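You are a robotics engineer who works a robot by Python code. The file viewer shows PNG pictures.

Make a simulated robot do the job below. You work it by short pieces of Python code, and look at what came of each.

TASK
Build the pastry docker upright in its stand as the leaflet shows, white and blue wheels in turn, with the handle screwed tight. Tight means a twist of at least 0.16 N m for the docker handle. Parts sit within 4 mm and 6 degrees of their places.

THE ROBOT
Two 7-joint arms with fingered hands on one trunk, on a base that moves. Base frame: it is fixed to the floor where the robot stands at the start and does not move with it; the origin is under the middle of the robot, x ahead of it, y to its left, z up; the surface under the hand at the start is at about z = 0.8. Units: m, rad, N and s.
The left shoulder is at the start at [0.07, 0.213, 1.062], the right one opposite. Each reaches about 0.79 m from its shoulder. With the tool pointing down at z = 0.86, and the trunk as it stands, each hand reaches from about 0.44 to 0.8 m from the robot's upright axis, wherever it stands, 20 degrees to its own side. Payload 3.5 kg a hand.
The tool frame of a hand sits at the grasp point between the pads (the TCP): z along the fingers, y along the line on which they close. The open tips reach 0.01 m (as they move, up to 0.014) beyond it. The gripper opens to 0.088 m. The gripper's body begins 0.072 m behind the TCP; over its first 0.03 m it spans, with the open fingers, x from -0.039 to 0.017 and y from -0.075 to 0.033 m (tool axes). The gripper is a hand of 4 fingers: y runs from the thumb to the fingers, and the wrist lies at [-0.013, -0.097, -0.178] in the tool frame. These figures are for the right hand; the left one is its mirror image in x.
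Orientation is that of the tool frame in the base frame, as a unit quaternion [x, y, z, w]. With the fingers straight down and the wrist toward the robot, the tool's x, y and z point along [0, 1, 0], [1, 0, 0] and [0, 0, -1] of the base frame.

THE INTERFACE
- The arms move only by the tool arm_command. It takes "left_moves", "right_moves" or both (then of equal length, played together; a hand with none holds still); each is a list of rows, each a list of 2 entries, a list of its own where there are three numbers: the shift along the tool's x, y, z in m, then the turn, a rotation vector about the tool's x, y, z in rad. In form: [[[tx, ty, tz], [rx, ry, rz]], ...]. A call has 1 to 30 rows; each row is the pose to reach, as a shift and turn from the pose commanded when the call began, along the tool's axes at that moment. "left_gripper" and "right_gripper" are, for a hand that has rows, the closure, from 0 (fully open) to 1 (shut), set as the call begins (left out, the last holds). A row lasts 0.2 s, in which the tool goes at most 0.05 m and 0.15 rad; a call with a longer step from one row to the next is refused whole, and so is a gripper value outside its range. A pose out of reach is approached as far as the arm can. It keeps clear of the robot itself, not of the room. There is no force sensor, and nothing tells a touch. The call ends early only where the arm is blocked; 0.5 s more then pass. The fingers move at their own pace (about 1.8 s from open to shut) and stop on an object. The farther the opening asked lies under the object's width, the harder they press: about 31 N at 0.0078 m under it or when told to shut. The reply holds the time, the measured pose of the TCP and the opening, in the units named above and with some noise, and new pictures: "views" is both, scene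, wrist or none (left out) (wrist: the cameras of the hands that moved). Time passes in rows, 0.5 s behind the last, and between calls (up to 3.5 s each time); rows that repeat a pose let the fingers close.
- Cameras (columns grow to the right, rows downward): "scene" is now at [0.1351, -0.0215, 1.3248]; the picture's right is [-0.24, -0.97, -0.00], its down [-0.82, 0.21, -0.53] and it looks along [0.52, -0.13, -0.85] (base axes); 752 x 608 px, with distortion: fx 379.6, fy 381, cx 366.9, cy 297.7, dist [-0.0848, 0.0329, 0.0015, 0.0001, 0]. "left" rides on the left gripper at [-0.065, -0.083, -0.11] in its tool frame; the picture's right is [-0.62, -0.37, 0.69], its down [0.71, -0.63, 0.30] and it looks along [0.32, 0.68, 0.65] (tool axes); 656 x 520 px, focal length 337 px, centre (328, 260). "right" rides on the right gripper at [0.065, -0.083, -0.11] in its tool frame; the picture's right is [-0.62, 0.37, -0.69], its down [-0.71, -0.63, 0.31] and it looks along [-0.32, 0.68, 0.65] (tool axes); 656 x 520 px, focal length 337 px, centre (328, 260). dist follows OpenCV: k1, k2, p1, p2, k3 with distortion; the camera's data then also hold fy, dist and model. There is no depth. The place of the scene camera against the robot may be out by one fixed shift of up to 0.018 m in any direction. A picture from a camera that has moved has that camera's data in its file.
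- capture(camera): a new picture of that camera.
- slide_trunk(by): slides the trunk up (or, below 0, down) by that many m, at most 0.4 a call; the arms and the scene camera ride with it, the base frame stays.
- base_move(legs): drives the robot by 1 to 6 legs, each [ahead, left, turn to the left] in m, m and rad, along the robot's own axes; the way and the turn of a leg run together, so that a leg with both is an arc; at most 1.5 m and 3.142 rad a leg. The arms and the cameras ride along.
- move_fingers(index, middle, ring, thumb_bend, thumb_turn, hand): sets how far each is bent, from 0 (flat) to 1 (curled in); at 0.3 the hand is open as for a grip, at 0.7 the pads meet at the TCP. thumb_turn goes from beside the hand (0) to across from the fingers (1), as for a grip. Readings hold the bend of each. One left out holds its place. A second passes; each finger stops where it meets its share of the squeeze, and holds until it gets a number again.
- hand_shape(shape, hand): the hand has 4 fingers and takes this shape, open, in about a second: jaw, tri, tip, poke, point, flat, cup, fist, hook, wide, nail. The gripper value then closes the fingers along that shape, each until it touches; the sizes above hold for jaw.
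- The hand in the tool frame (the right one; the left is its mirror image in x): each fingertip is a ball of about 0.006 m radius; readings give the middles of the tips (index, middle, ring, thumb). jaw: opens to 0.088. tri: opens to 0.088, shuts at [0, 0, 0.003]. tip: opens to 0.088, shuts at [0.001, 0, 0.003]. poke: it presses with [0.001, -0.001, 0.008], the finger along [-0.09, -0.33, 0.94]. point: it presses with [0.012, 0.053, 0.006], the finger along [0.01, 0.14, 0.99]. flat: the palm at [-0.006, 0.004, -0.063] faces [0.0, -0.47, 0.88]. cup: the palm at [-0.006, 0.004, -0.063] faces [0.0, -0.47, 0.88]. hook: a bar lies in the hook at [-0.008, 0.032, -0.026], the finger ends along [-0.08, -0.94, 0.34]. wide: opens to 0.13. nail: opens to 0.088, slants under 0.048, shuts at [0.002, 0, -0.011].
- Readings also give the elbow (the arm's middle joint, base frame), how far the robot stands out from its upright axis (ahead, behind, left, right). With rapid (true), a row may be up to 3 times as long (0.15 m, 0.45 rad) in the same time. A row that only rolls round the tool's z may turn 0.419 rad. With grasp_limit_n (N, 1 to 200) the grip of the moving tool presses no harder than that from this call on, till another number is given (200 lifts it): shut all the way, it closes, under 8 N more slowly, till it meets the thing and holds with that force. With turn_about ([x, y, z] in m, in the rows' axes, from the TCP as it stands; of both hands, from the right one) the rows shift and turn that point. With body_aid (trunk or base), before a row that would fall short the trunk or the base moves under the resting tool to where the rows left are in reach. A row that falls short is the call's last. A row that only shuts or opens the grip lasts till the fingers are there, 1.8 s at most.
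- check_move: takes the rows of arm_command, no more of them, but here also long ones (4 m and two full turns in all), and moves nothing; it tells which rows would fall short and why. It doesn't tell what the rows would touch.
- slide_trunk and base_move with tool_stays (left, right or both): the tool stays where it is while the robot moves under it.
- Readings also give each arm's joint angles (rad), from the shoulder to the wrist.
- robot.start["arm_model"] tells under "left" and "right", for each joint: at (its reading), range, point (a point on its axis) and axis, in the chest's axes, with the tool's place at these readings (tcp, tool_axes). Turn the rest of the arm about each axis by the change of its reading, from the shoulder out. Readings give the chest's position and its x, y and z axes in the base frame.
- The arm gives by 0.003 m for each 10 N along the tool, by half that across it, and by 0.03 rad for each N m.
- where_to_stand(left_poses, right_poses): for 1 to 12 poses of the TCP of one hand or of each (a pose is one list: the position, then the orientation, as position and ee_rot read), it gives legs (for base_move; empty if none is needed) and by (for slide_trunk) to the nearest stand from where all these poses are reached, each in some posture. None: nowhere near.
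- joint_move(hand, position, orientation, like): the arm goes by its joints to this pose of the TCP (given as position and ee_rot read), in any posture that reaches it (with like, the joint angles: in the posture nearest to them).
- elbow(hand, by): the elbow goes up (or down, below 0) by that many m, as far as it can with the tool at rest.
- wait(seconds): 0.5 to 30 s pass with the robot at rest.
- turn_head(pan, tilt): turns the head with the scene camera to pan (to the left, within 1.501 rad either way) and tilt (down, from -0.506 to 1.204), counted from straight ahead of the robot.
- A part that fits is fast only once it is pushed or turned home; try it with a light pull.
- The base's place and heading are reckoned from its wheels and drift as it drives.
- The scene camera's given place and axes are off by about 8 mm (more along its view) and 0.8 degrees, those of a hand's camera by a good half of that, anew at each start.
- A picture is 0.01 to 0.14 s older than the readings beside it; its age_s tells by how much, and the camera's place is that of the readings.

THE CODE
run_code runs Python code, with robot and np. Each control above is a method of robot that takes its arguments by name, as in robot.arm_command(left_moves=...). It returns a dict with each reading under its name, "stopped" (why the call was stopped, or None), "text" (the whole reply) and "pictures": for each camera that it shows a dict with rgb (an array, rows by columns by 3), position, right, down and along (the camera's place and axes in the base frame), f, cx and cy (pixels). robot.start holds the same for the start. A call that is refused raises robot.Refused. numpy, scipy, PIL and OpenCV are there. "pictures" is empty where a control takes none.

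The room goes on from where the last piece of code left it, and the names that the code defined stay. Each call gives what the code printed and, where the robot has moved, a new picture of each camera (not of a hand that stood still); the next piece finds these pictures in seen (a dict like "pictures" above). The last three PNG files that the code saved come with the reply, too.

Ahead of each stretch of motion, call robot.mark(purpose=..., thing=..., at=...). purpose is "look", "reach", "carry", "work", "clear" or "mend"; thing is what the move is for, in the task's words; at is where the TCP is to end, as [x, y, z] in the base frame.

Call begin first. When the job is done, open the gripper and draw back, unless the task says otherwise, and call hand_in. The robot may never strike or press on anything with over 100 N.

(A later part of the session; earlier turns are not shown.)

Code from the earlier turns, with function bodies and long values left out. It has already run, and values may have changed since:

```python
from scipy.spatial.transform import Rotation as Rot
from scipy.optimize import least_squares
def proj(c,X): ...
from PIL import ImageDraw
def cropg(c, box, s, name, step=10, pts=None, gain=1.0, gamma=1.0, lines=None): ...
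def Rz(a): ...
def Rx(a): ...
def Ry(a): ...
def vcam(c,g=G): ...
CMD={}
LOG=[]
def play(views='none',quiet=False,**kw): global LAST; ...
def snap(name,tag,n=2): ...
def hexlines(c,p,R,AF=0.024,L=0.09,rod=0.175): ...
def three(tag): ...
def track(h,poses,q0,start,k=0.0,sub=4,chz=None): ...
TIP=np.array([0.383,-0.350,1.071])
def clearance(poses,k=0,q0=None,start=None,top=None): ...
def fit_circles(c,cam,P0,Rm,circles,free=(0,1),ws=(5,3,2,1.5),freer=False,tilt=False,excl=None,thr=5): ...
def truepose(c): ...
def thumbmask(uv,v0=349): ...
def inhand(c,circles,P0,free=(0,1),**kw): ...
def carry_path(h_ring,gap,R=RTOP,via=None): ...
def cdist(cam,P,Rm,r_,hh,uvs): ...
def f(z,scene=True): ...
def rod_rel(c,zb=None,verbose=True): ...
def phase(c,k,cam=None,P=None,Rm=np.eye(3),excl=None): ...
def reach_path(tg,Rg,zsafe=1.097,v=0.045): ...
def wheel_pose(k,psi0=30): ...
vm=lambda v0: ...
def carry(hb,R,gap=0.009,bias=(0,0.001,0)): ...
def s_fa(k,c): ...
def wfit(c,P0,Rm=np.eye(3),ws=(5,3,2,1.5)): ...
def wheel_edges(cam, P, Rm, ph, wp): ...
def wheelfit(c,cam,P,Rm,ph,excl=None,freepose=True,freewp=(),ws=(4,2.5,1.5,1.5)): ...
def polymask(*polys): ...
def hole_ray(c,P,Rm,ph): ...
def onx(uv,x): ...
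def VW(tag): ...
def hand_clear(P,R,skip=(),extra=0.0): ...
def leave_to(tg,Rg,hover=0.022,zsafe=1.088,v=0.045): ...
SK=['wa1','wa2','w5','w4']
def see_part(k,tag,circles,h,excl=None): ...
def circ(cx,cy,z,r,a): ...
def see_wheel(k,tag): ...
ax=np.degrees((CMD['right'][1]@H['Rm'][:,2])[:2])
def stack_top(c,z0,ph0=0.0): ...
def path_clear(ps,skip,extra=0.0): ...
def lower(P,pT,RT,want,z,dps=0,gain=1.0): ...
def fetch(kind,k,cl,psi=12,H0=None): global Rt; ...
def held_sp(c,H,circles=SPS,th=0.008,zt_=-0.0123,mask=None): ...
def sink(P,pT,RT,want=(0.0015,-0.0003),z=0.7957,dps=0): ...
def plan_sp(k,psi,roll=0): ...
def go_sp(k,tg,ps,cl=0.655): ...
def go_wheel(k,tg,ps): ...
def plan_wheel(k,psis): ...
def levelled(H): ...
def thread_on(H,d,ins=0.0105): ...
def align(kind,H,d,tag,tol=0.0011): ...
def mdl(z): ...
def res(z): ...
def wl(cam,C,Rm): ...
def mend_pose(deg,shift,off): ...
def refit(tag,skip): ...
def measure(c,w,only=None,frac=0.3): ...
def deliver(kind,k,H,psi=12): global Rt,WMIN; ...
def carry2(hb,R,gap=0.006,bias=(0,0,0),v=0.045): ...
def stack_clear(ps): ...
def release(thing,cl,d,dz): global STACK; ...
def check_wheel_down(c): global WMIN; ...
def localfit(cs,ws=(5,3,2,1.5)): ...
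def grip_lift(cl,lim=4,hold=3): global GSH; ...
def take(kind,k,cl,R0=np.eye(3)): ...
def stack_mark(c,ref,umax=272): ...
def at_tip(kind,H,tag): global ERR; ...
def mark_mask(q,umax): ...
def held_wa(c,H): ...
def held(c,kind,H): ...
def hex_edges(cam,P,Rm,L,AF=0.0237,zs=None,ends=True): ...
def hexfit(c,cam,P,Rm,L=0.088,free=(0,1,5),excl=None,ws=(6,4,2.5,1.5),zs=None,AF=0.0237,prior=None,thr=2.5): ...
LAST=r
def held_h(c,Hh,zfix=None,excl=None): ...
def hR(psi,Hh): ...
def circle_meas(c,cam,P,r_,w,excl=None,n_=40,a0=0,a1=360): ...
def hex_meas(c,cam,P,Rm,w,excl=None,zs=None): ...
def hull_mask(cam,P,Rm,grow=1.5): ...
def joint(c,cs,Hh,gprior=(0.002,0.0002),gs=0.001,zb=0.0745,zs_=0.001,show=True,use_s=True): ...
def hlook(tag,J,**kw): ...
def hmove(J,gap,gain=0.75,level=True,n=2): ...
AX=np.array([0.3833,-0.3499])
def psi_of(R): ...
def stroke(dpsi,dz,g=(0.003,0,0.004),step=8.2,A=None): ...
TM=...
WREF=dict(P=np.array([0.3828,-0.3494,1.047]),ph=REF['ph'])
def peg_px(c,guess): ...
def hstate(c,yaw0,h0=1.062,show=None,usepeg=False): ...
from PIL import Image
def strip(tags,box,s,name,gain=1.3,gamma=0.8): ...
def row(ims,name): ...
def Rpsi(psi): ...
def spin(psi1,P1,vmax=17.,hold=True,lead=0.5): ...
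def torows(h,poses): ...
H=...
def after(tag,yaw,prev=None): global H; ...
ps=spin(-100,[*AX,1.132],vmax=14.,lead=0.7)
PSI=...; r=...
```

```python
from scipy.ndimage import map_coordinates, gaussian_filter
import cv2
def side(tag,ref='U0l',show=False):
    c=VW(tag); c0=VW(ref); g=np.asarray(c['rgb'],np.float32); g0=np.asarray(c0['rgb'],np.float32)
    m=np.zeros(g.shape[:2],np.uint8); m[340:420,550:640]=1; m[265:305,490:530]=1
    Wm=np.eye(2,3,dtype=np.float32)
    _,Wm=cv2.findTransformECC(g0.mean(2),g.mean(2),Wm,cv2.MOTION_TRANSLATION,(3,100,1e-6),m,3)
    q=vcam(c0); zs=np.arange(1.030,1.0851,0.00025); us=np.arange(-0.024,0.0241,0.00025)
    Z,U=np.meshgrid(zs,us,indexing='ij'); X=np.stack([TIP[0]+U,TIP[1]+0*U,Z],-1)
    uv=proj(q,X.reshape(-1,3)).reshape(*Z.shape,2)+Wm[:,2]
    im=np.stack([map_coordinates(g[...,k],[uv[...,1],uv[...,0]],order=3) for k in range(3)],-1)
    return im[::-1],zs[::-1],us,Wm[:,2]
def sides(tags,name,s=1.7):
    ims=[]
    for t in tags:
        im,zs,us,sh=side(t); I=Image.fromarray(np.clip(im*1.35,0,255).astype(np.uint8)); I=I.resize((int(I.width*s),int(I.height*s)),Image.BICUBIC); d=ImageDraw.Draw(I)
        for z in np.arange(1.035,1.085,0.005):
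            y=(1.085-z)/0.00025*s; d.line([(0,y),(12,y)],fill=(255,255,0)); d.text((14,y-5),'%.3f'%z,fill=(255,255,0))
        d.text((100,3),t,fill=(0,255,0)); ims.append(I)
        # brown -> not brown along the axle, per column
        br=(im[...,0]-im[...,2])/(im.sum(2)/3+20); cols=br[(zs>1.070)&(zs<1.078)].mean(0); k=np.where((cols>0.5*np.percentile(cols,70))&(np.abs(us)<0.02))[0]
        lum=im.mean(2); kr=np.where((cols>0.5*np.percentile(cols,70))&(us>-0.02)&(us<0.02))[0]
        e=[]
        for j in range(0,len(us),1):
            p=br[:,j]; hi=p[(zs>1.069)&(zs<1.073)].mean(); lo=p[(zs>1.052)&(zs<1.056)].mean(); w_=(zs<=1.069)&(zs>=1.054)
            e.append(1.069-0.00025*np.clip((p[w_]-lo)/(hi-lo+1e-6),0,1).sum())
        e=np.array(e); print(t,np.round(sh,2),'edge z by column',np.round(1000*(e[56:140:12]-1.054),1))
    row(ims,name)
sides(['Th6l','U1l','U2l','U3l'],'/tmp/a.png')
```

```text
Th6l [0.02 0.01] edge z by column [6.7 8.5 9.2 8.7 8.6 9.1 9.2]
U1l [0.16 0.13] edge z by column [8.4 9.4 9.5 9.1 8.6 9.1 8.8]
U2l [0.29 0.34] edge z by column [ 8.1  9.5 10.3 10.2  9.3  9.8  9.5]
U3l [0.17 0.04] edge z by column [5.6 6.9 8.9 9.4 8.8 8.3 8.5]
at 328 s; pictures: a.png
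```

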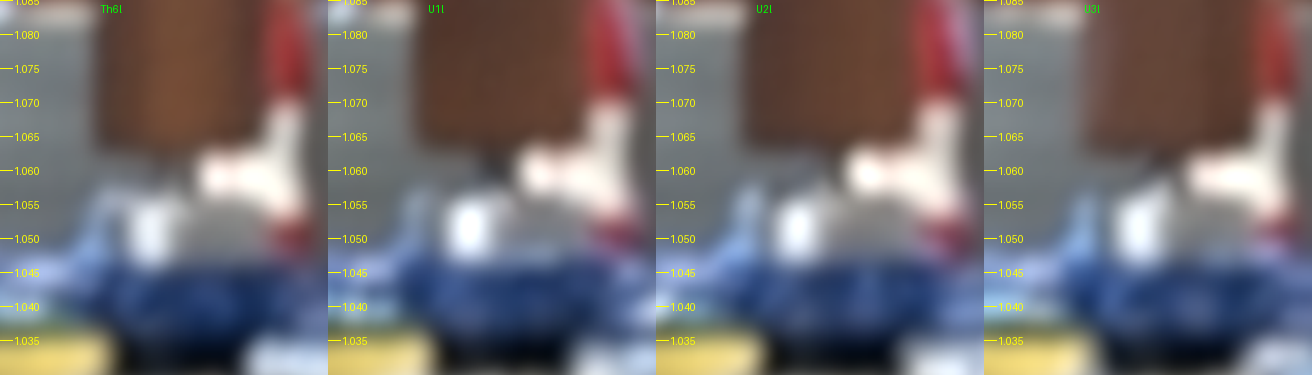

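```python
def hs2(c,h0=1.062,show='/tmp/a.png',yaws=None):
    c['skip']=tuple(SK+['A7']); localfit([c]); q=vcam(c); pT,RT=truepose(c)
    P=np.array([TIP[0],TIP[1],h0]); hm=hull_mask(q,P,Rz(0),6); best=None
    for dx,dy in ((0,0),(2,0),(-2,0),(0,2),(0,-2),(2,2),(2,-2),(-2,2),(-2,-2)):
        try: o=wheelfit(c,q,WREF['P']+[dx/1000,dy/1000,0],np.diag([1,-1,-1.]),WPH,excl=lambda uv:hm(uv)|(uv[:,0]>250),freepose=False,ws=(4,3,2,1.5))
        except Exception as e: continue
        if best is None or o[4]/len(o[5])<best[4]/len(best[5]): best=o
    Pw,_,ph,_,e1,pp=best; dl=Pw-WREF['P']; P=P+dl; B=None
    g=np.asarray(c['rgb'],float)
    for y0 in (yaws if yaws is not None else range(0,60,10)):
      for lx,ly in ((0,0),(1.3,0),(-1.3,0),(0,1.3),(0,-1.3)):
        Rm=Rx(lx)@Ry(ly)@Rz(y0); z=np.zeros(6); un=lambda z:(P+z[:3],Rm@Rot.from_rotvec(z[3:6]*[10,10,70]).as_matrix())
        try:
          for w in (5,3,2,1.5):
            P1,R1=un(z); A1=hex_meas(c,q,P1,R1,w,excl=TM); pg=peg_px(c,proj(q,P1+R1[:,2]*0.0965))
            def res(z):
                P1,R1=un(z); return np.r_[((proj(q,A1[0]@R1.T+P1)-A1[1])*A1[2]).sum(1),(proj(q,P1+R1[:,2]*0.0965)-pg) if pg is not None else [3,3],0.5*z[:2]/0.0005,0.5*R1[:2,2]/0.015,0.3*z[2]/0.003]
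            s=least_squares(res,z,loss='cauchy',f_scale=0.6,x_scale=0.001); z=s.x
        except Exception as e: continue
        sc=np.sum(np.exp(-s.fun[:len(A1[0])]**2/0.5))-2*np.log1p(np.sum(s.fun[len(A1[0]):]**2))
        if B is None or sc>B[0]: B=(sc,*un(z),A1)
    sc,P1,R1,A1=B; yaw=np.degrees(np.arctan2(R1[1,0],R1[0,0]))%60; Pt=RT.T@(P1-pT); Rt_=RT.T@R1; g=Pt+Rt_[:,2]*(Pt[2]-0.004)/-Rt_[2,2]
    print(' psi',round(psi_of(RT),1),'handle z',round(P1[2],4),'yaw',round(yaw,1),'lean',np.round(np.degrees(R1[:2,2]),1),'stack shift',np.round(1000*dl,1),'ph',round(np.degrees(ph),1),'| tool bottom z',round(1000*Pt[2],1),'grip',np.round(1000*g[:2],1),'corner',round(np.degrees(np.arctan2(Rt_[1,0],Rt_[0,0]))%60,1),'e',round(e1,2),'score',round(sc,1),'pT',np.round(pT,4))
    if show: cropg(c,(150,270,380,430),4,show,gain=1.3,pts=np.vstack([pp,A1[1]]),lines=hexlines(q,P1+R1[:,2]*0.088,R1,0.0238,0.088,0.009))
    return dict(z=P1[2],yaw=yaw,g=g,P=P1,R=R1,pT=pT,RT=RT,ph=ph,dl=dl)
WPH=np.radians(11.9)
import time; t0=time.time()
H=hs2(VW('U2'),show='/tmp/b.png'); H=hs2(VW('U3')); print(time.time()-t0)
```

```text
psi 140.1 handle z 1.0646 yaw 49.1 lean [ 0.  -1.3] stack shift [ 1.  -0.5  0. ] ph 11.9 | tool bottom z 70.2 grip [ 1.7 -0.9] corner 1.0 e 0.22 score 28.7 pT [ 0.3841 -0.3502  1.1348]
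 psi -100.0 handle z 1.0627 yaw 4.1 lean [1.6 0.8] stack shift [ 2.4 -0.7  0. ] ph 12.5 | tool bottom z 70.5 grip [ 3.  -0.7] corner 45.9 e 0.38 score 28.3 pT [ 0.384  -0.3494  1.1332]
20.043155431747437
at 328 s; pictures: b.png, a.png
```

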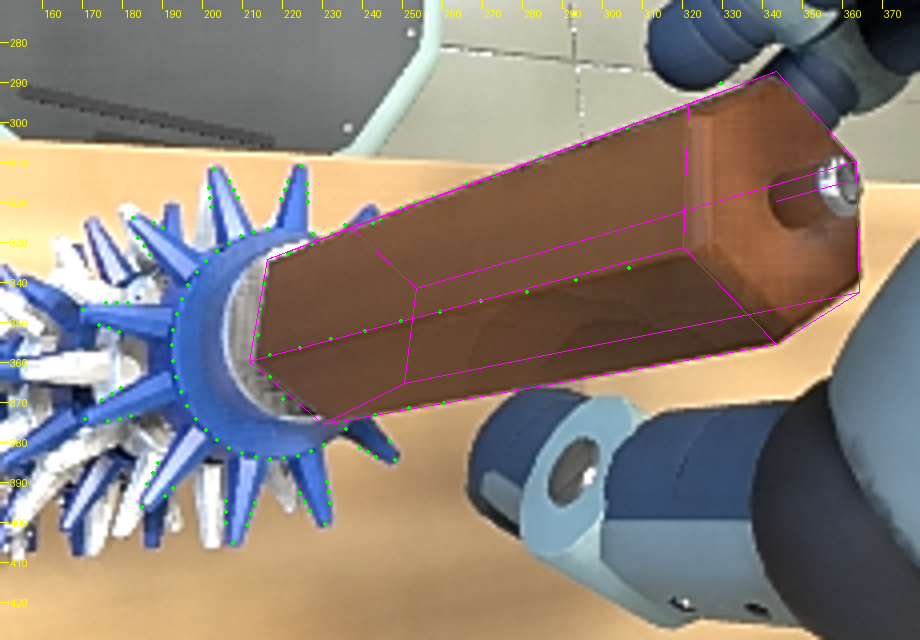

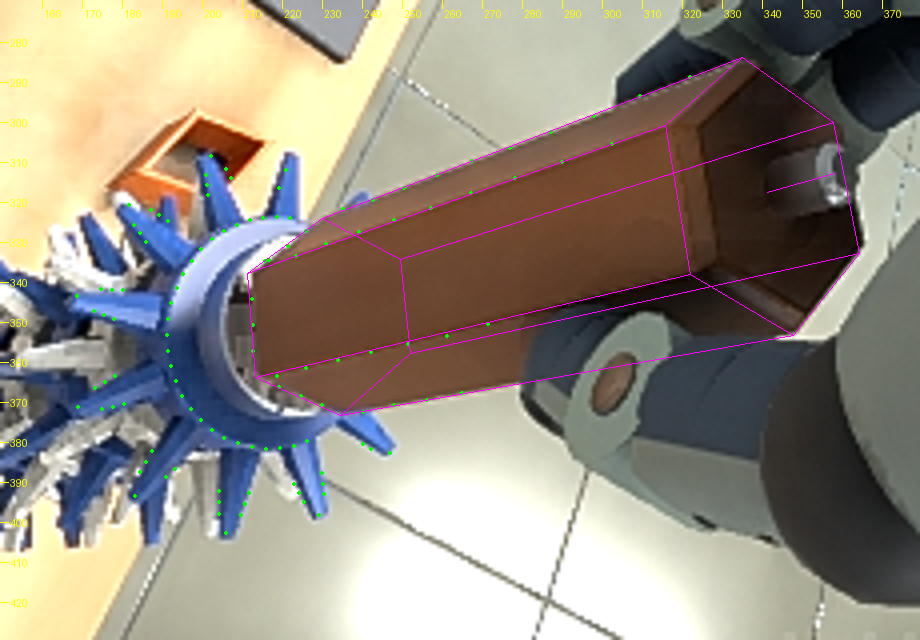

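```python
def orbit(psi1,z1,gx=0.0025,vmax=14.,hold=True,zlead=0.0):
    """roll about the axle, which lies at gx along the tool's x"""
    p0,R0_=CMD['right']; d=psi1-PSI; n=int(np.ceil(abs(d)/vmax+2.3)); w_=np.ones(n); w_[:2]=[0.3,0.6]; w_[-2:]=[0.6,0.25]
    t=np.cumsum(w_)/w_.sum(); g=np.array([gx,0,0]); a0=p0+R0_@g; out=[(p0,R0_)] if hold else []
    for i,s in enumerate(t):
        R=Rpsi(PSI+d*s); a=a0.copy(); a[:2]+=(AX-a0[:2])*min(1,(i+1)/2); a[2]+=(z1-a0[2])*(zlead*min(1,(i+1)/2)+(1-zlead)*s); out.append((a-R@g,R))
    return out
ps=orbit(150,1.1325,vmax=18.)
r=robot.check_move(right_moves=torows('right',ps)); print(len(ps),r['text'].split('\n')[0])
if 'every row' in r['text']:
    robot.mark(purpose='reach',thing='docker handle',at=[float(x) for x in ps[-1][0]])
    try:
        r=play(right=ps,right_gripper=0.55); PSI=150.
        c=snap('right','U4',2); cs=snap('scene','U4s',3); cl=snap('left','U4l',5)
        H=hs2(c,yaws=[0,10]); sides(['U2l','U3l','U4l'],'/tmp/b.png')
    except robot.Refused as e: print('REFUSED',e)
```

```text
18 every row is in reach
right t 333.0 at [ 0.3841 -0.3495  1.1319] err mm [-0.4 -1.8 -0.6] rot mrad [-5.  4.  3.] w 0.0387 q [2.454, 0.258, 0.037, 1.218, -0.14, -1.854, -2.679] elb [0.1906, -0.3352, 1.376] chest z 1.176
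 psi 150.0 handle z 1.0638 yaw 2.6 lean [ 0.1 -0.4] stack shift [ 0.9 -0.4  0. ] ph 11.0 | tool bottom z 69.3 grip [2.4 0.2] corner 57.5 e 0.2 score 31.1 pT [ 0.3851 -0.349   1.1331]
U2l [0.29 0.34] edge z by column [ 8.1  9.5 10.3 10.2  9.3  9.8  9.5]
U3l [0.17 0.04] edge z by column [5.6 6.9 8.9 9.4 8.8 8.3 8.5]
U4l [0.2  0.29] edge z by column [8.2 9.  8.7 8.1 8.2 9.3 9.1]
at 333 s; pictures: scene, right, a.png, b.png
```

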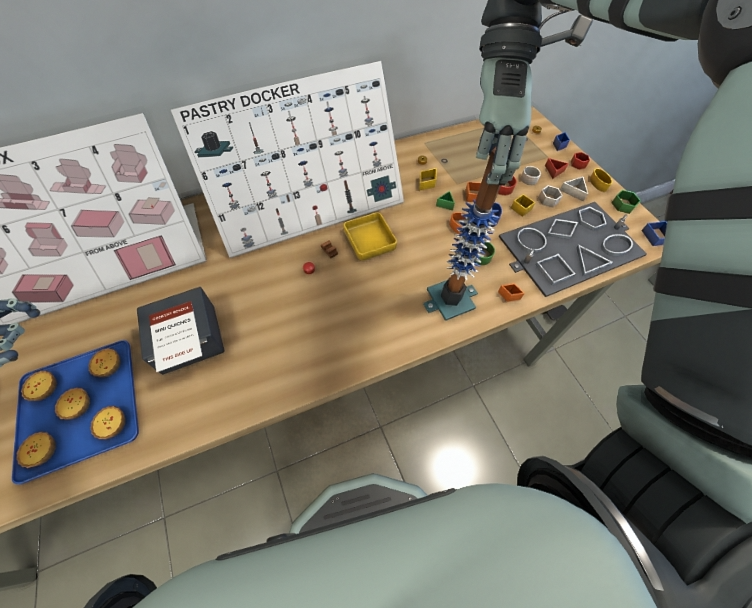

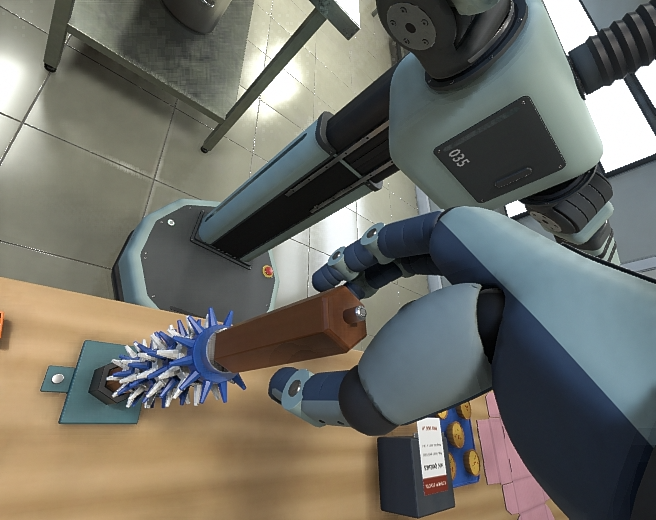

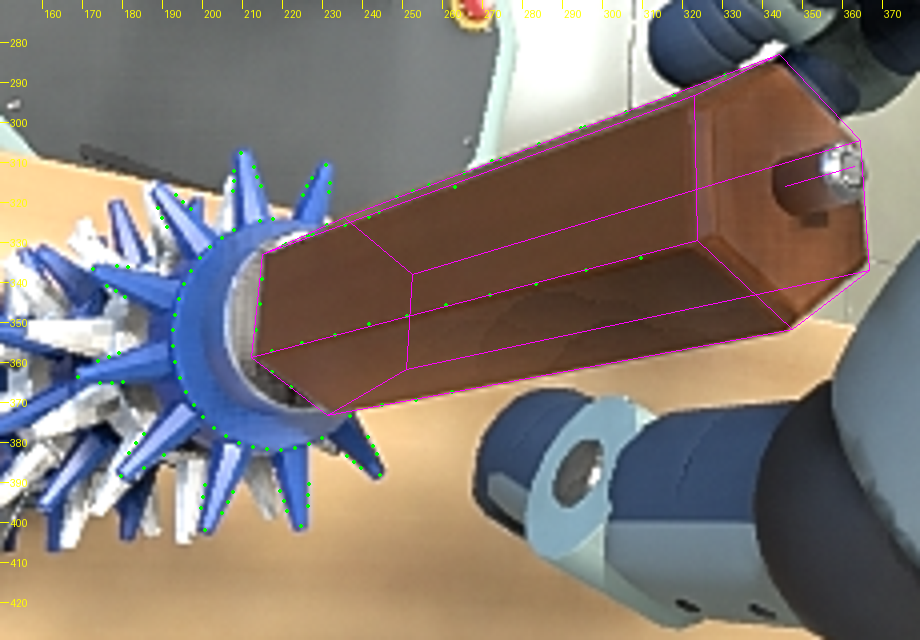

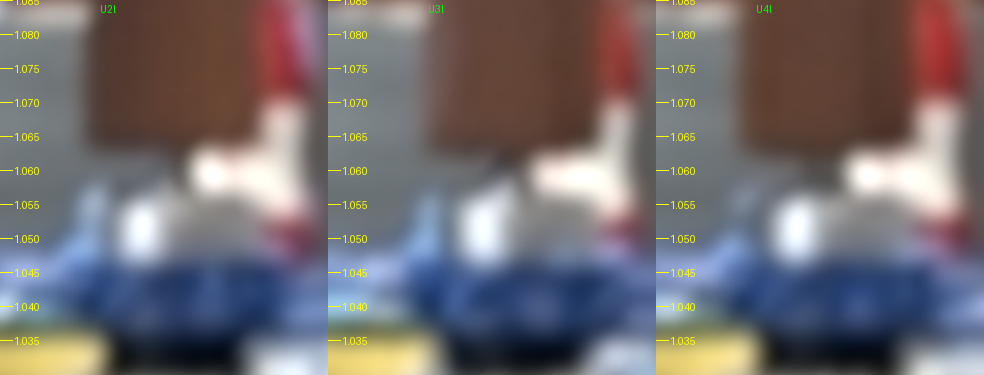

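```python
def gap(tag):
    im,zs,us,sh=side(tag); br=(im[...,0]-im[...,2])/(im.sum(2)/3+20); e=[]
    for j in range(66,140):
        p=br[:,j]; hi=p[(zs>1.068)&(zs<1.073)].mean(); lo=min(p[(zs>1.048)&(zs<1.052)].mean(),0.05); w_=(zs<=1.068)&(zs>=1.050)
        e.append(1.068-0.00025*np.clip((p[w_]-lo)/(hi-lo+1e-6),0,1).sum())
    return 1000*(np.median(e)-1.054)
def do(ps,purpose,**kw):
    r=robot.check_move(right_moves=torows('right',ps))
    assert 'every row' in r['text'], r['text']
    robot.mark(purpose=purpose,thing='docker handle',at=[float(x) for x in ps[-1][0]])
    r=play(right=ps,**kw); assert not r['stopped']; return r
def screw(psi1,dz,F=12,vmax=15.,cl=0.80):
    global PSI
    r=do(orbit(psi1,CMD['right'][0][2]+dz,vmax=vmax,zlead=0.35),'work',right_gripper=cl,grasp_limit_n=F); PSI=float(psi1); print('  tips',r['right_fingertips'][:2],r['right_fingertips'][3])
def back(psi1,z1):
    global PSI
    r=do(orbit(psi1,z1,vmax=20.),'reach',right_gripper=0.57); PSI=float(psi1)
def look(tag,yaws=None,show='/tmp/a.png'):
    global H
    c=snap('right',tag,2); cs=snap('scene',tag+'s',2); cl=snap('left',tag+'l',5)
    H=hs2(c,h0=H['z']-0.0007,yaws=yaws,show=show); print('  side edge',round(gap(tag+'l'),2)); return H
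print([round(gap(t),2) for t in ('U2l','U3l','U4l')])
screw(-110,-0.0016)
H=look('U5',yaws=[45,55],show='/tmp/b.png')
pn=(56+H['yaw']-90)%60; pn=pn+180 if pn<=26 else pn+120; print(pn)
back(pn,1.1325)
H=look('U6',yaws=[H['yaw']]); sides(['U2l','U4l','U6l'],'/tmp/c.png')
```

```text
[np.float32(7.74), np.float32(6.71), np.float32(6.87)]
right t 338.6 at [ 0.3796 -0.3483  1.1302] err mm [-1.4  0.7 -0.7] rot mrad [ 2. -0. -3.] w 0.0174 q [2.632, -0.091, 0.255, 1.618, 1.257, -0.929, 0.976] elb [0.169, -0.2179, 1.421] chest z 1.1769
  tips [[0.0079, 0.0153, 0.0036], [-0.0077, 0.0122, 0.0032]] [-0.0006, -0.0164, 0.0029]
 psi -110.1 handle z 1.0665 yaw 59.7 lean [1.5 1.1] stack shift [1.1 0.7 0. ] ph 12.1 | tool bottom z 65.0 grip [ 5.  -3.9] corner 40.2 e 0.35 score 25.1 pT [ 0.3809 -0.3483  1.1314]
  side edge 6.54
205.7152234218031
right t 344.0 at [ 0.3812 -0.3491  1.1325] err mm [-1.  -1.5  0. ] rot mrad [-3.  2.  5.] w 0.0381 q [2.428, -0.063, -0.353, 1.232, -1.161, -1.803, -2.833] elb [0.2112, -0.2502, 1.3834] chest z 1.1766
 psi -154.0 handle z 1.0637 yaw 1.7 lean [ 0.7 -0.1] stack shift [1.5 0.1 0. ] ph 11.8 | tool bottom z 69.2 grip [ 2.6 -2.1] corner 54.2 e 0.25 score 30.4 pT [ 0.3824 -0.3485  1.1329]
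  side edge 6.73
U2l [0.29 0.34] edge z by column [ 8.1  9.5 10.3 10.2  9.3  9.8  9.5]
U4l [0.2  0.29] edge z by column [8.2 9.  8.7 8.1 8.2 9.3 9.1]
U6l [0.2 0.3] edge z by column [8.2 8.4 7.9 7.3 7.3 8.7 8.9]
at 344 s; pictures: scene, right, b.png, a.png, c.png
```

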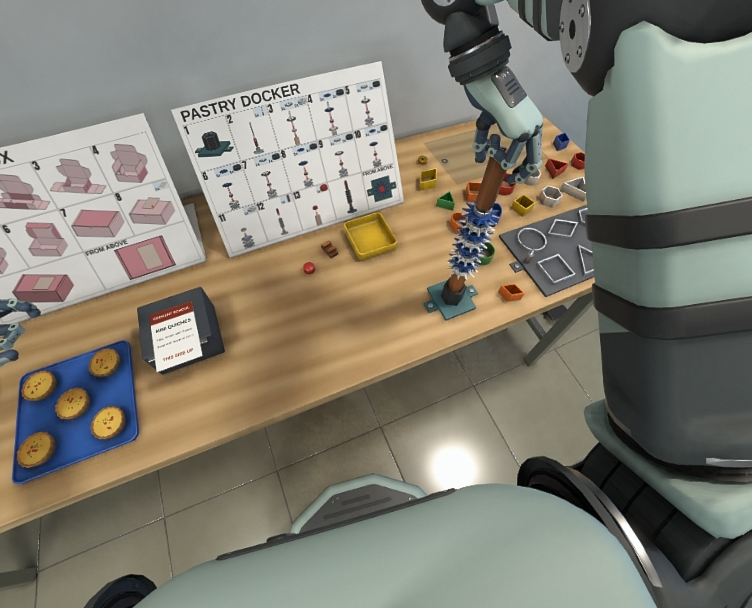

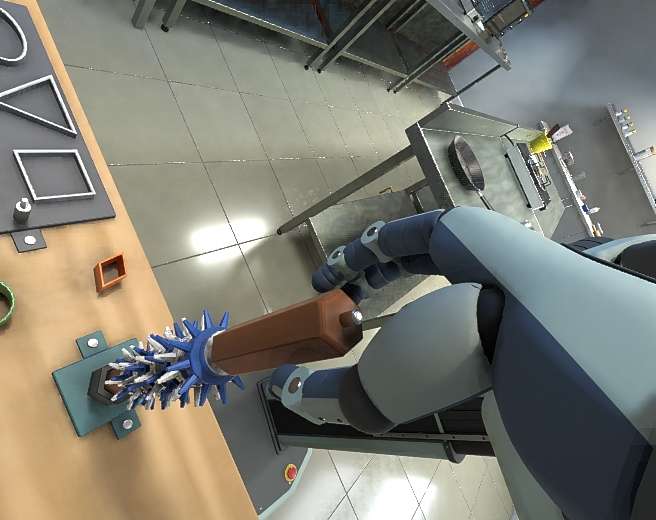

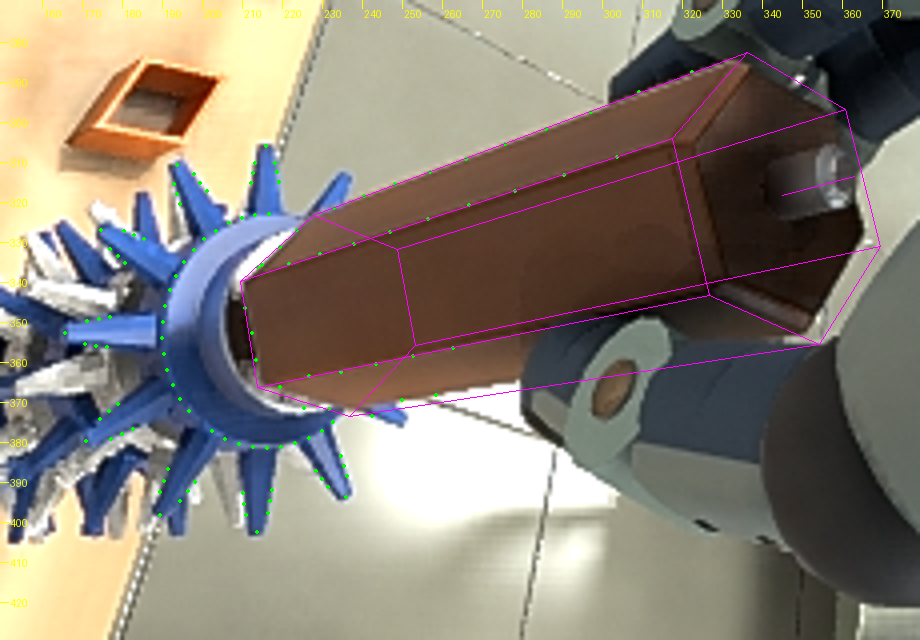

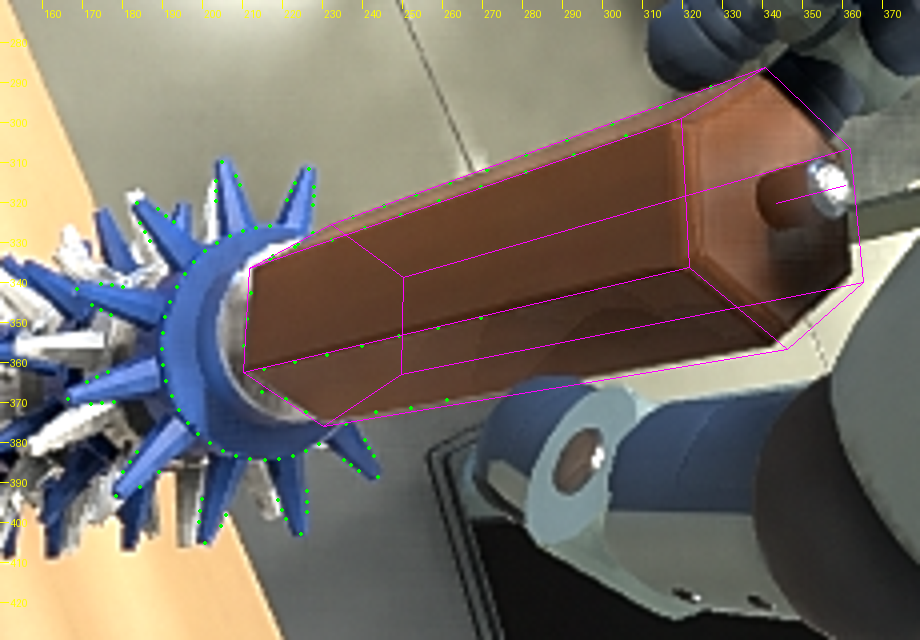

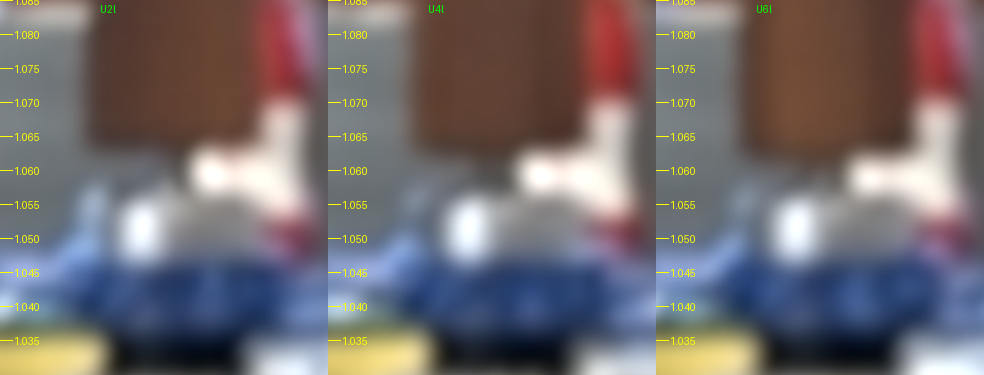

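```python
import matplotlib; matplotlib.use('Agg'); import matplotlib.pyplot as plt
fig,ax=plt.subplots(1,3,figsize=(15,5))
for t in ('Th6l','U1l','U2l','U3l','U4l','U5l','U6l'):
    im,zs,us,sh=side(t); lin=im
    ref=lin[(zs>1.070)&(zs<1.080)][:,(us<-0.018)].mean((0,1)); n=lin/ref
    a=n[:,(us>0.007)&(us<0.011)].mean(1); b=n[:,(us>-0.008)&(us<-0.003)].mean(1)
    ax[0].plot(1000*(zs-1.054),a[:,1],label=t); ax[1].plot(1000*(zs-1.054),b[:,2],label=t); ax[2].plot(1000*(zs-1.054),b[:,0]-b[:,2],label=t)
for a in ax: a.set_xlim(-10,18); a.grid(); a.legend()
plt.tight_layout(); plt.savefig('/tmp/a.png'); plt.close()
strip(['U2s','U4s','U6s'],(462,180,502,225),11,'/tmp/b.png')
strip(['U2','U4','U6'],(180,310,260,400),6,'/tmp/c.png')
```

```text
Traceback (most recent call last):
  File "code188", line 1, in <module>
    import matplotlib; matplotlib.use('Agg'); import matplotlib.pyplot as plt
    ^^^^^^^^^^^^^^^^^
ModuleNotFoundError: No module named 'matplotlib'
at 344 s; pictures: none, as the robot has not moved
```

```python
np.set_printoptions(linewidth=220)
for t in ('Th6l','U1l','U2l','U3l','U4l','U5l','U6l'):
    im,zs,us,sh=side(t); ref=im[(zs>1.070)&(zs<1.080)][:,(us<-0.018)].mean((0,1)); n=im/ref
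    a=n[:,(us>0.007)&(us<0.011)].mean(1)[:,2]; b=n[:,(us>-0.007)&(us<-0.002)].mean(1)[:,2]
    k=[np.argmin(abs(zs-1.054-x/1000)) for x in range(-2,14)]
    def cross(p,lev):
        i=np.argmin(abs(zs-1.070))
        while p[i]<lev and i<len(p)-1: i+=1
        return 1000*(np.interp(lev,[p[i-1],p[i]],[zs[i-1],zs[i]])-1.054)
    print(t,np.round(a[k],2),'| white edge',round(cross(a,1.1),2),'area',round(0.25*np.sum(a[(zs>1.054)&(zs<1.068)]-0.45),2),'grey edge',round(cross(b,0.62),2))
strip(['U2s','U4s','U6s'],(462,180,502,225),11,'/tmp/b.png')
strip(['U2','U4','U6'],(180,310,260,400),6,'/tmp/c.png')
```

```text
Th6l [1.01 1.03 1.08 1.2  1.4  1.63 1.81 1.87 1.78 1.56 1.24 0.89 0.59 0.42 0.38 0.39] | white edge 8.4 area 9.71 grey edge 8.37
U1l [1.06 1.05 1.07 1.16 1.35 1.61 1.82 1.9  1.84 1.65 1.38 1.04 0.72 0.5  0.41 0.41] | white edge 8.84 area 10.31 grey edge 8.6
U2l [1.02 1.02 1.02 1.1  1.3  1.57 1.81 1.92 1.86 1.67 1.38 1.03 0.71 0.5  0.42 0.41] | white edge 8.8 area 10.17 grey edge 8.95
U3l [0.96 0.96 0.97 1.05 1.22 1.44 1.64 1.72 1.62 1.38 1.04 0.69 0.45 0.37 0.36 0.37] | white edge 7.83 area 7.79 grey edge 8.15
U4l [1.05 1.04 1.03 1.1  1.3  1.57 1.81 1.92 1.86 1.63 1.28 0.89 0.56 0.37 0.33 0.34] | white edge 8.47 area 9.44 grey edge 7.72
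U5l [1.   1.   1.   1.08 1.27 1.53 1.72 1.74 1.56 1.24 0.87 0.57 0.41 0.37 0.37 0.37] | white edge 7.37 area 7.54 grey edge 6.79
U6l [1.04 1.02 1.02 1.09 1.3  1.59 1.81 1.87 1.73 1.43 1.04 0.67 0.44 0.35 0.35 0.35] | white edge 7.84 area 8.49 grey edge 7.04
at 344 s; pictures: b.png, c.png
```

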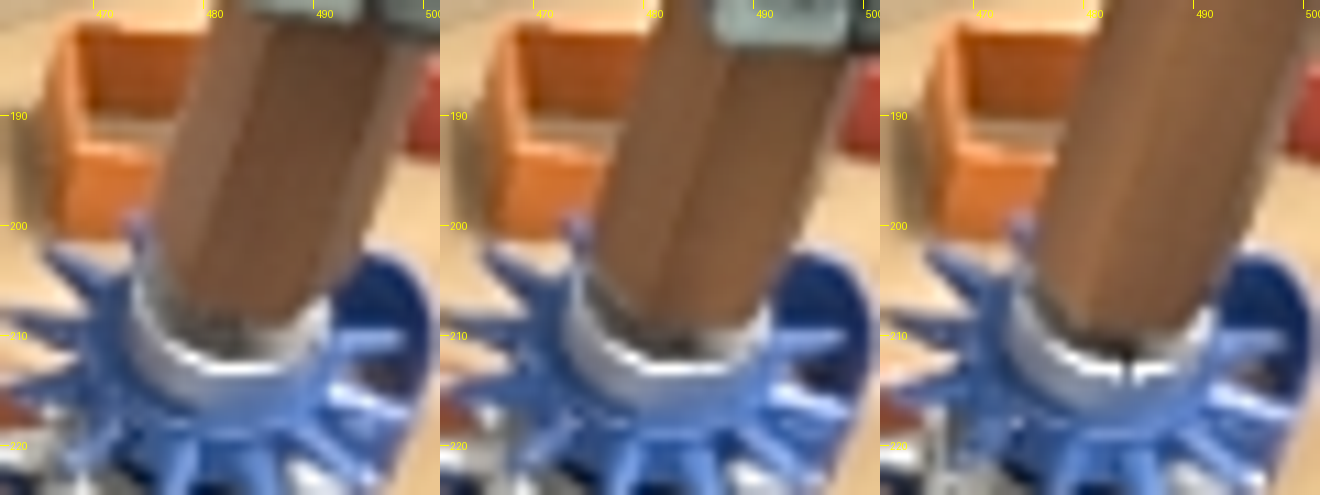

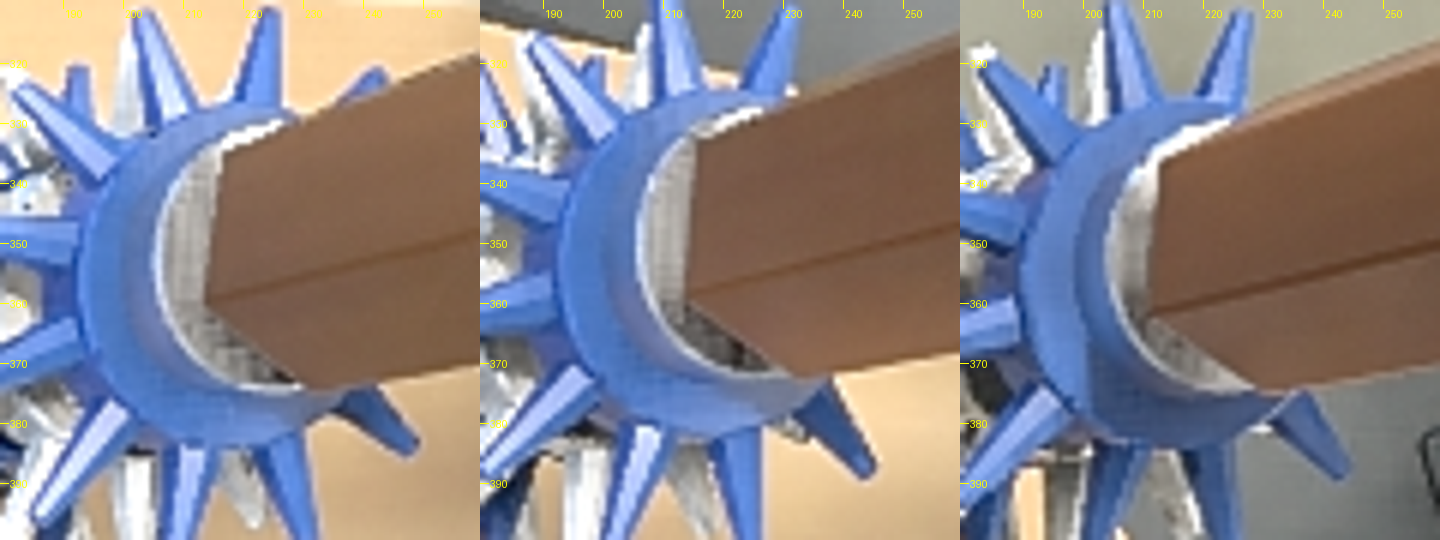

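```python
def gap(t):
    im,zs,us,sh=side(t); ref=im[(zs>1.070)&(zs<1.080)][:,(us<-0.018)].mean((0,1)); n=im/ref
    a=n[:,(us>0.007)&(us<0.011)].mean(1)[:,2]; b=n[:,(us>-0.007)&(us<-0.002)].mean(1)[:,2]
    def cross(p,lev):
        i=np.argmin(abs(zs-1.070))
        while p[i]<lev and i<len(p)-1: i+=1
        return 1000*(np.interp(lev,[p[i-1],p[i]],[zs[i-1],zs[i]])-1.054)
    print('  ',t,'white edge',round(cross(a,1.1),2),'area',round(0.25*np.sum(a[(zs>1.054)&(zs<1.068)]-0.45),2),'grey edge',round(cross(b,0.62),2))
    return float(cross(a,1.1)+cross(b,0.62))/2
screw(-112,-0.0016); c=snap('right','U7',1)
back(202,1.1318); H=look('U8',yaws=[52,2],show='/tmp/b.png')
print(H['g'])
```

```text
right t 350.3 at [ 0.3794 -0.3486  1.1303] err mm [-1.6  0.4 -0.6] rot mrad [-4.  1.  2.] w 0.0196 q [2.628, -0.12, 0.216, 1.611, 1.227, -0.963, 1.0] elb [0.1692, -0.2124, 1.4174] chest z 1.1756
  tips [[0.0077, 0.0161, 0.0037], [-0.0063, 0.0146, 0.0031]] [0.0001, -0.0157, 0.0018]
right t 355.7 at [ 0.3817 -0.347   1.1311] err mm [-0.7  0.6 -0.7] rot mrad [2. 6. 7.] w 0.0375 q [2.433, -0.042, -0.316, 1.237, -1.04, -1.819, -2.871] elb [0.2127, -0.2551, 1.3838] chest z 1.1778
 psi -157.7 handle z 1.0626 yaw 56.3 lean [ 0.9 -0.2] stack shift [1.7 0.3 0. ] ph 12.1 | tool bottom z 69.6 grip [ 2.7 -1.5] corner 56.0 e 0.37 score 30.2 pT [ 0.3835 -0.3479  1.1323]
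   U8l white edge 6.48 area 6.58 grey edge 5.74
  side edge 6.11
[ 0.0027 -0.0015  0.004 ]
at 356 s; pictures: scene, right, b.png
```

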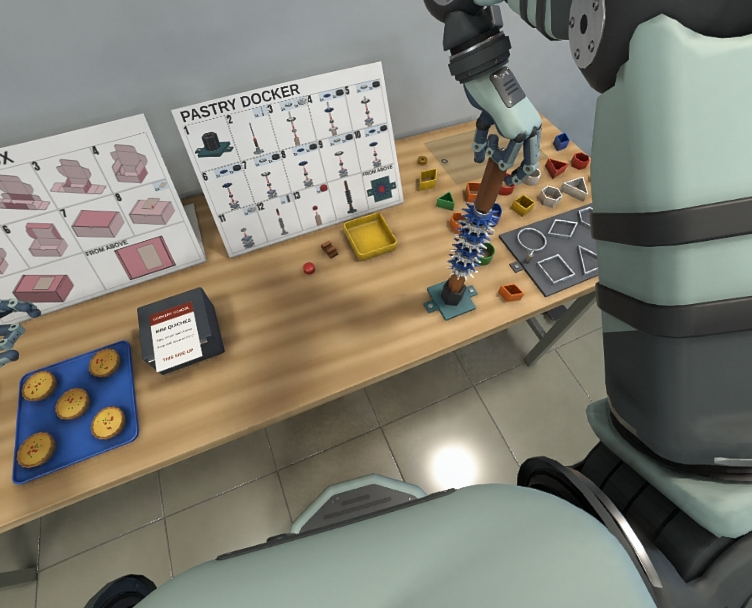

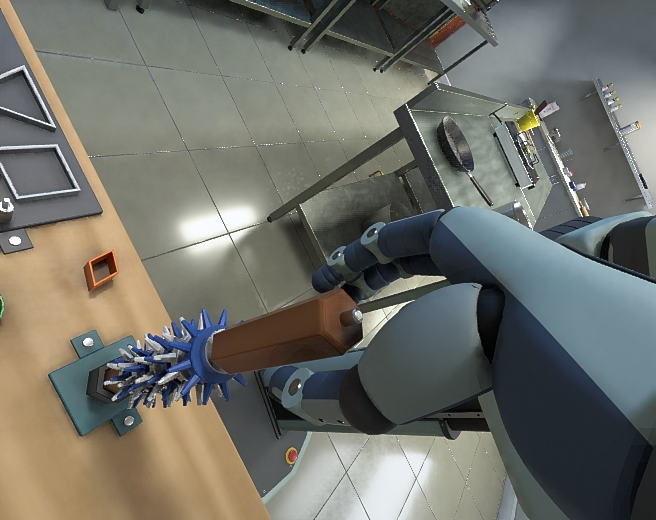

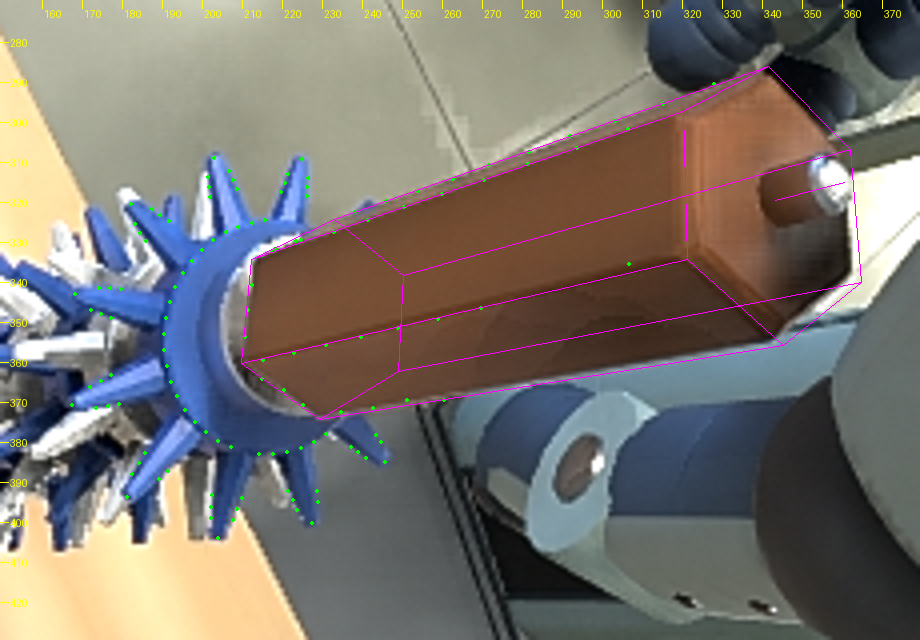

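```python
screw(-112,-0.0018); c=snap('right','U9',1)
back(202,1.1305); H=look('U10',yaws=[52,2],show='/tmp/b.png')
e=gap('U10l')
if 4.2<e<5.5:
    screw(-112,-0.0018); c=snap('right','U11',1)
    back(202,1.1292); H=look('U12',yaws=[52,2],show='/tmp/b.png')
    sides(['U6l','U8l','U10l','U12l'],'/tmp/c.png'); strip(['U8s','U10s','U12s'],(462,180,502,225),11,'/tmp/a.png')
```

```text
right t 361.6 at [ 0.3811 -0.3493  1.1294] err mm [ 0.1 -0.3 -0.6] rot mrad [-7. -3.  4.] w 0.0187 q [2.621, -0.115, 0.22, 1.602, 1.237, -0.96, 0.991] elb [0.1712, -0.2134, 1.4186] chest z 1.1754
  tips [[0.0069, 0.0148, 0.0041], [-0.0079, 0.013, 0.0033]] [-0.0001, -0.0175, 0.0022]
right t 366.8 at [ 0.3829 -0.3466  1.1307] err mm [0.5 1.  0.2] rot mrad [-5.  3. -1.] w 0.0375 q [2.428, -0.035, -0.307, 1.23, -1.052, -1.824, -2.843] elb [0.2095, -0.2546, 1.3791] chest z 1.1757
 psi -158.1 handle z 1.062 yaw 57.4 lean [ 1.1 -0.2] stack shift [1.5 0.3 0. ] ph 11.9 | tool bottom z 68.8 grip [ 2.6 -1.6] corner 54.5 e 0.39 score 31.9 pT [ 0.3836 -0.3482  1.1308]
   U10l white edge 5.16 area 4.57 grey edge 4.31
  side edge 4.74
   U10l white edge 5.16 area 4.57 grey edge 4.31
right t 373.1 at [ 0.38   -0.3499  1.1292] err mm [-1.  -0.9  0.5] rot mrad [-0. -2. -0.] w 0.0163 q [2.621, -0.11, 0.225, 1.607, 1.237, -0.958, 0.998] elb [0.1736, -0.2159, 1.4187] chest z 1.1768
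  tips [[0.0069, 0.0099, 0.0035], [-0.0066, 0.0162, 0.0023]] [0.001, -0.0154, 0.0029]
right t 378.4 at [ 0.3818 -0.348   1.1286] err mm [-0.6 -0.4 -0.6] rot mrad [1. 4. 3.] w 0.0376 q [2.431, -0.054, -0.333, 1.244, -1.026, -1.801, -2.892] elb [0.2151, -0.2531, 1.3817] chest z 1.1769
 psi -157.9 handle z 1.0626 yaw 59.7 lean [ 1.6 -0.3] stack shift [1.7 0.1 0. ] ph 7.9 | tool bottom z 67.7 grip [ 3.1 -3.2] corner 52.4 e 0.44 score 28.4 pT [ 0.3832 -0.3486  1.1302]
   U12l white edge -24.0 area 2.95 grey edge 3.85
  side edge -10.07
U6l [0.2 0.3] edge z by column [8.2 8.4 7.9 7.3 7.3 8.7 8.9]
U8l [ 0.17 -0.03] edge z by column [7.1 7.2 7.  6.7 6.5 7.  7.4]
U10l [0.09 0.22] edge z by column [6.1 6.5 6.1 5.5 5.1 5.8 6.7]
U12l [ 0.02 -0.01] edge z by column [5.6 5.8 5.5 4.7 4.6 5.5 6.4]
at 378 s; pictures: scene, b.png, c.png, a.png
```

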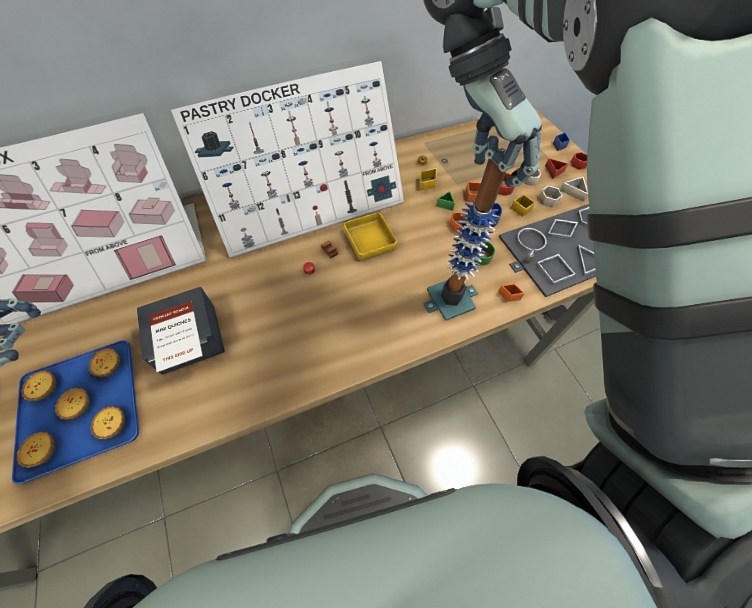

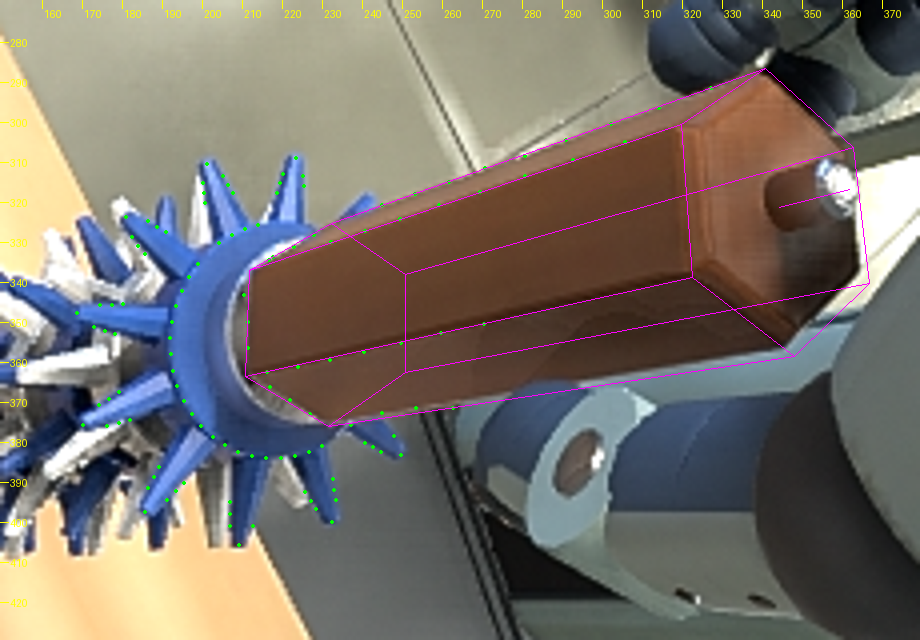

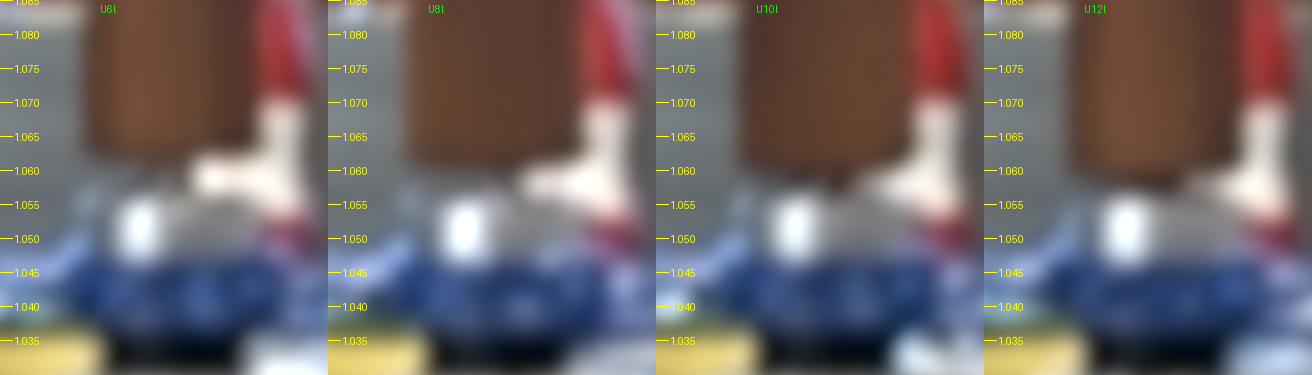

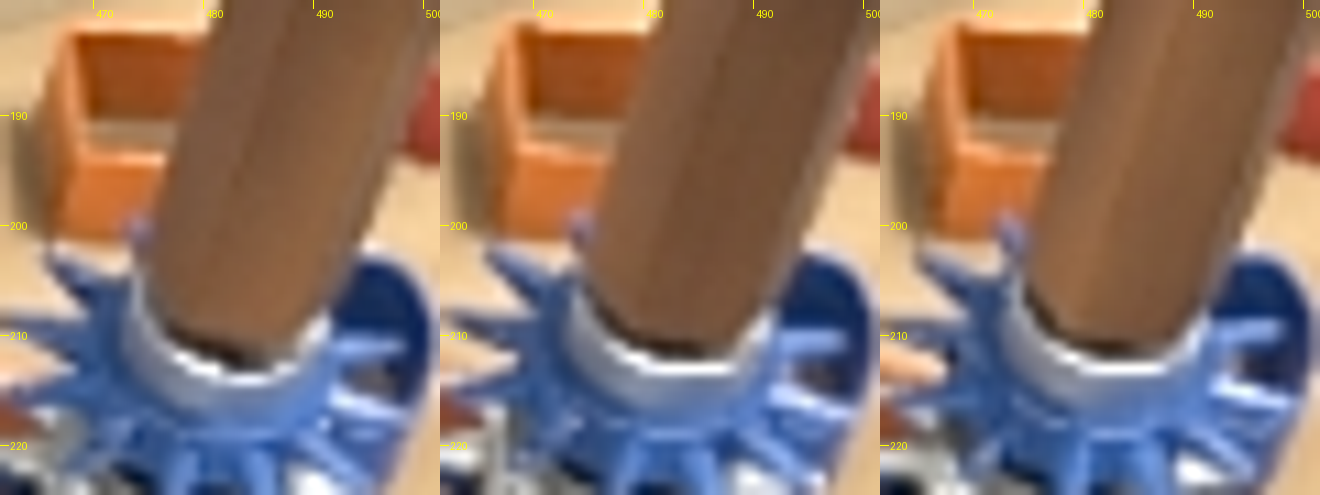

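```python
h9=hs2(VW('U9'),h0=1.060,show=None); h11=hs2(VW('U11'),h0=1.059,show='/tmp/a.png')
strip(['U9','U11'],(60,270,380,450),2.3,'/tmp/b.png',gain=1.2,gamma=0.9)
strip(['U8s','U10s','U12s'],(432,262,480,318),9,'/tmp/c.png',gain=1.4,gamma=0.7)
for h,cm,r in LOG[-10:]: print(round(psi_of(cm[1]),1),r['right_bend'],r['right_gripper_width'])
```

```text
psi -111.8 handle z 1.061 yaw 56.0 lean [ 0.5 -0.2] stack shift [ 1.9 -0.5  0. ] ph 11.9 | tool bottom z 69.8 grip [ 4.  -2.2] corner 42.1 e 0.38 score 24.5 pT [ 0.3824 -0.3495  1.1307]
 psi -112.1 handle z 1.0591 yaw 35.6 lean [-5.5 -0.8] stack shift [ 1.1 -0.8  0. ] ph 13.2 | tool bottom z 70.1 grip [-2.2  4.2] corner 2.3 e 0.52 score 10.2 pT [ 0.3817 -0.3504  1.1293]
-100.0 [0.61, 0.64, 1.0, 0.6, 1.0] 0.02
150.0 [0.52, 0.52, 0.95, 0.53, 1.0] 0.0387
-110.0 [0.62, 0.65, 1.0, 0.61, 1.0] 0.0174
-154.3 [0.53, 0.53, 0.95, 0.53, 1.0] 0.0381
-112.0 [0.61, 0.62, 1.0, 0.61, 1.0] 0.0196
-158.0 [0.53, 0.53, 0.95, 0.53, 1.0] 0.0375
-112.0 [0.61, 0.64, 0.99, 0.6, 1.0] 0.0187
-158.0 [0.53, 0.53, 0.95, 0.52, 1.0] 0.0375
-112.0 [0.67, 0.61, 0.99, 0.62, 1.0] 0.0163
-158.0 [0.53, 0.52, 0.95, 0.53, 1.0] 0.0376
at 378 s; pictures: a.png, b.png, c.png
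```

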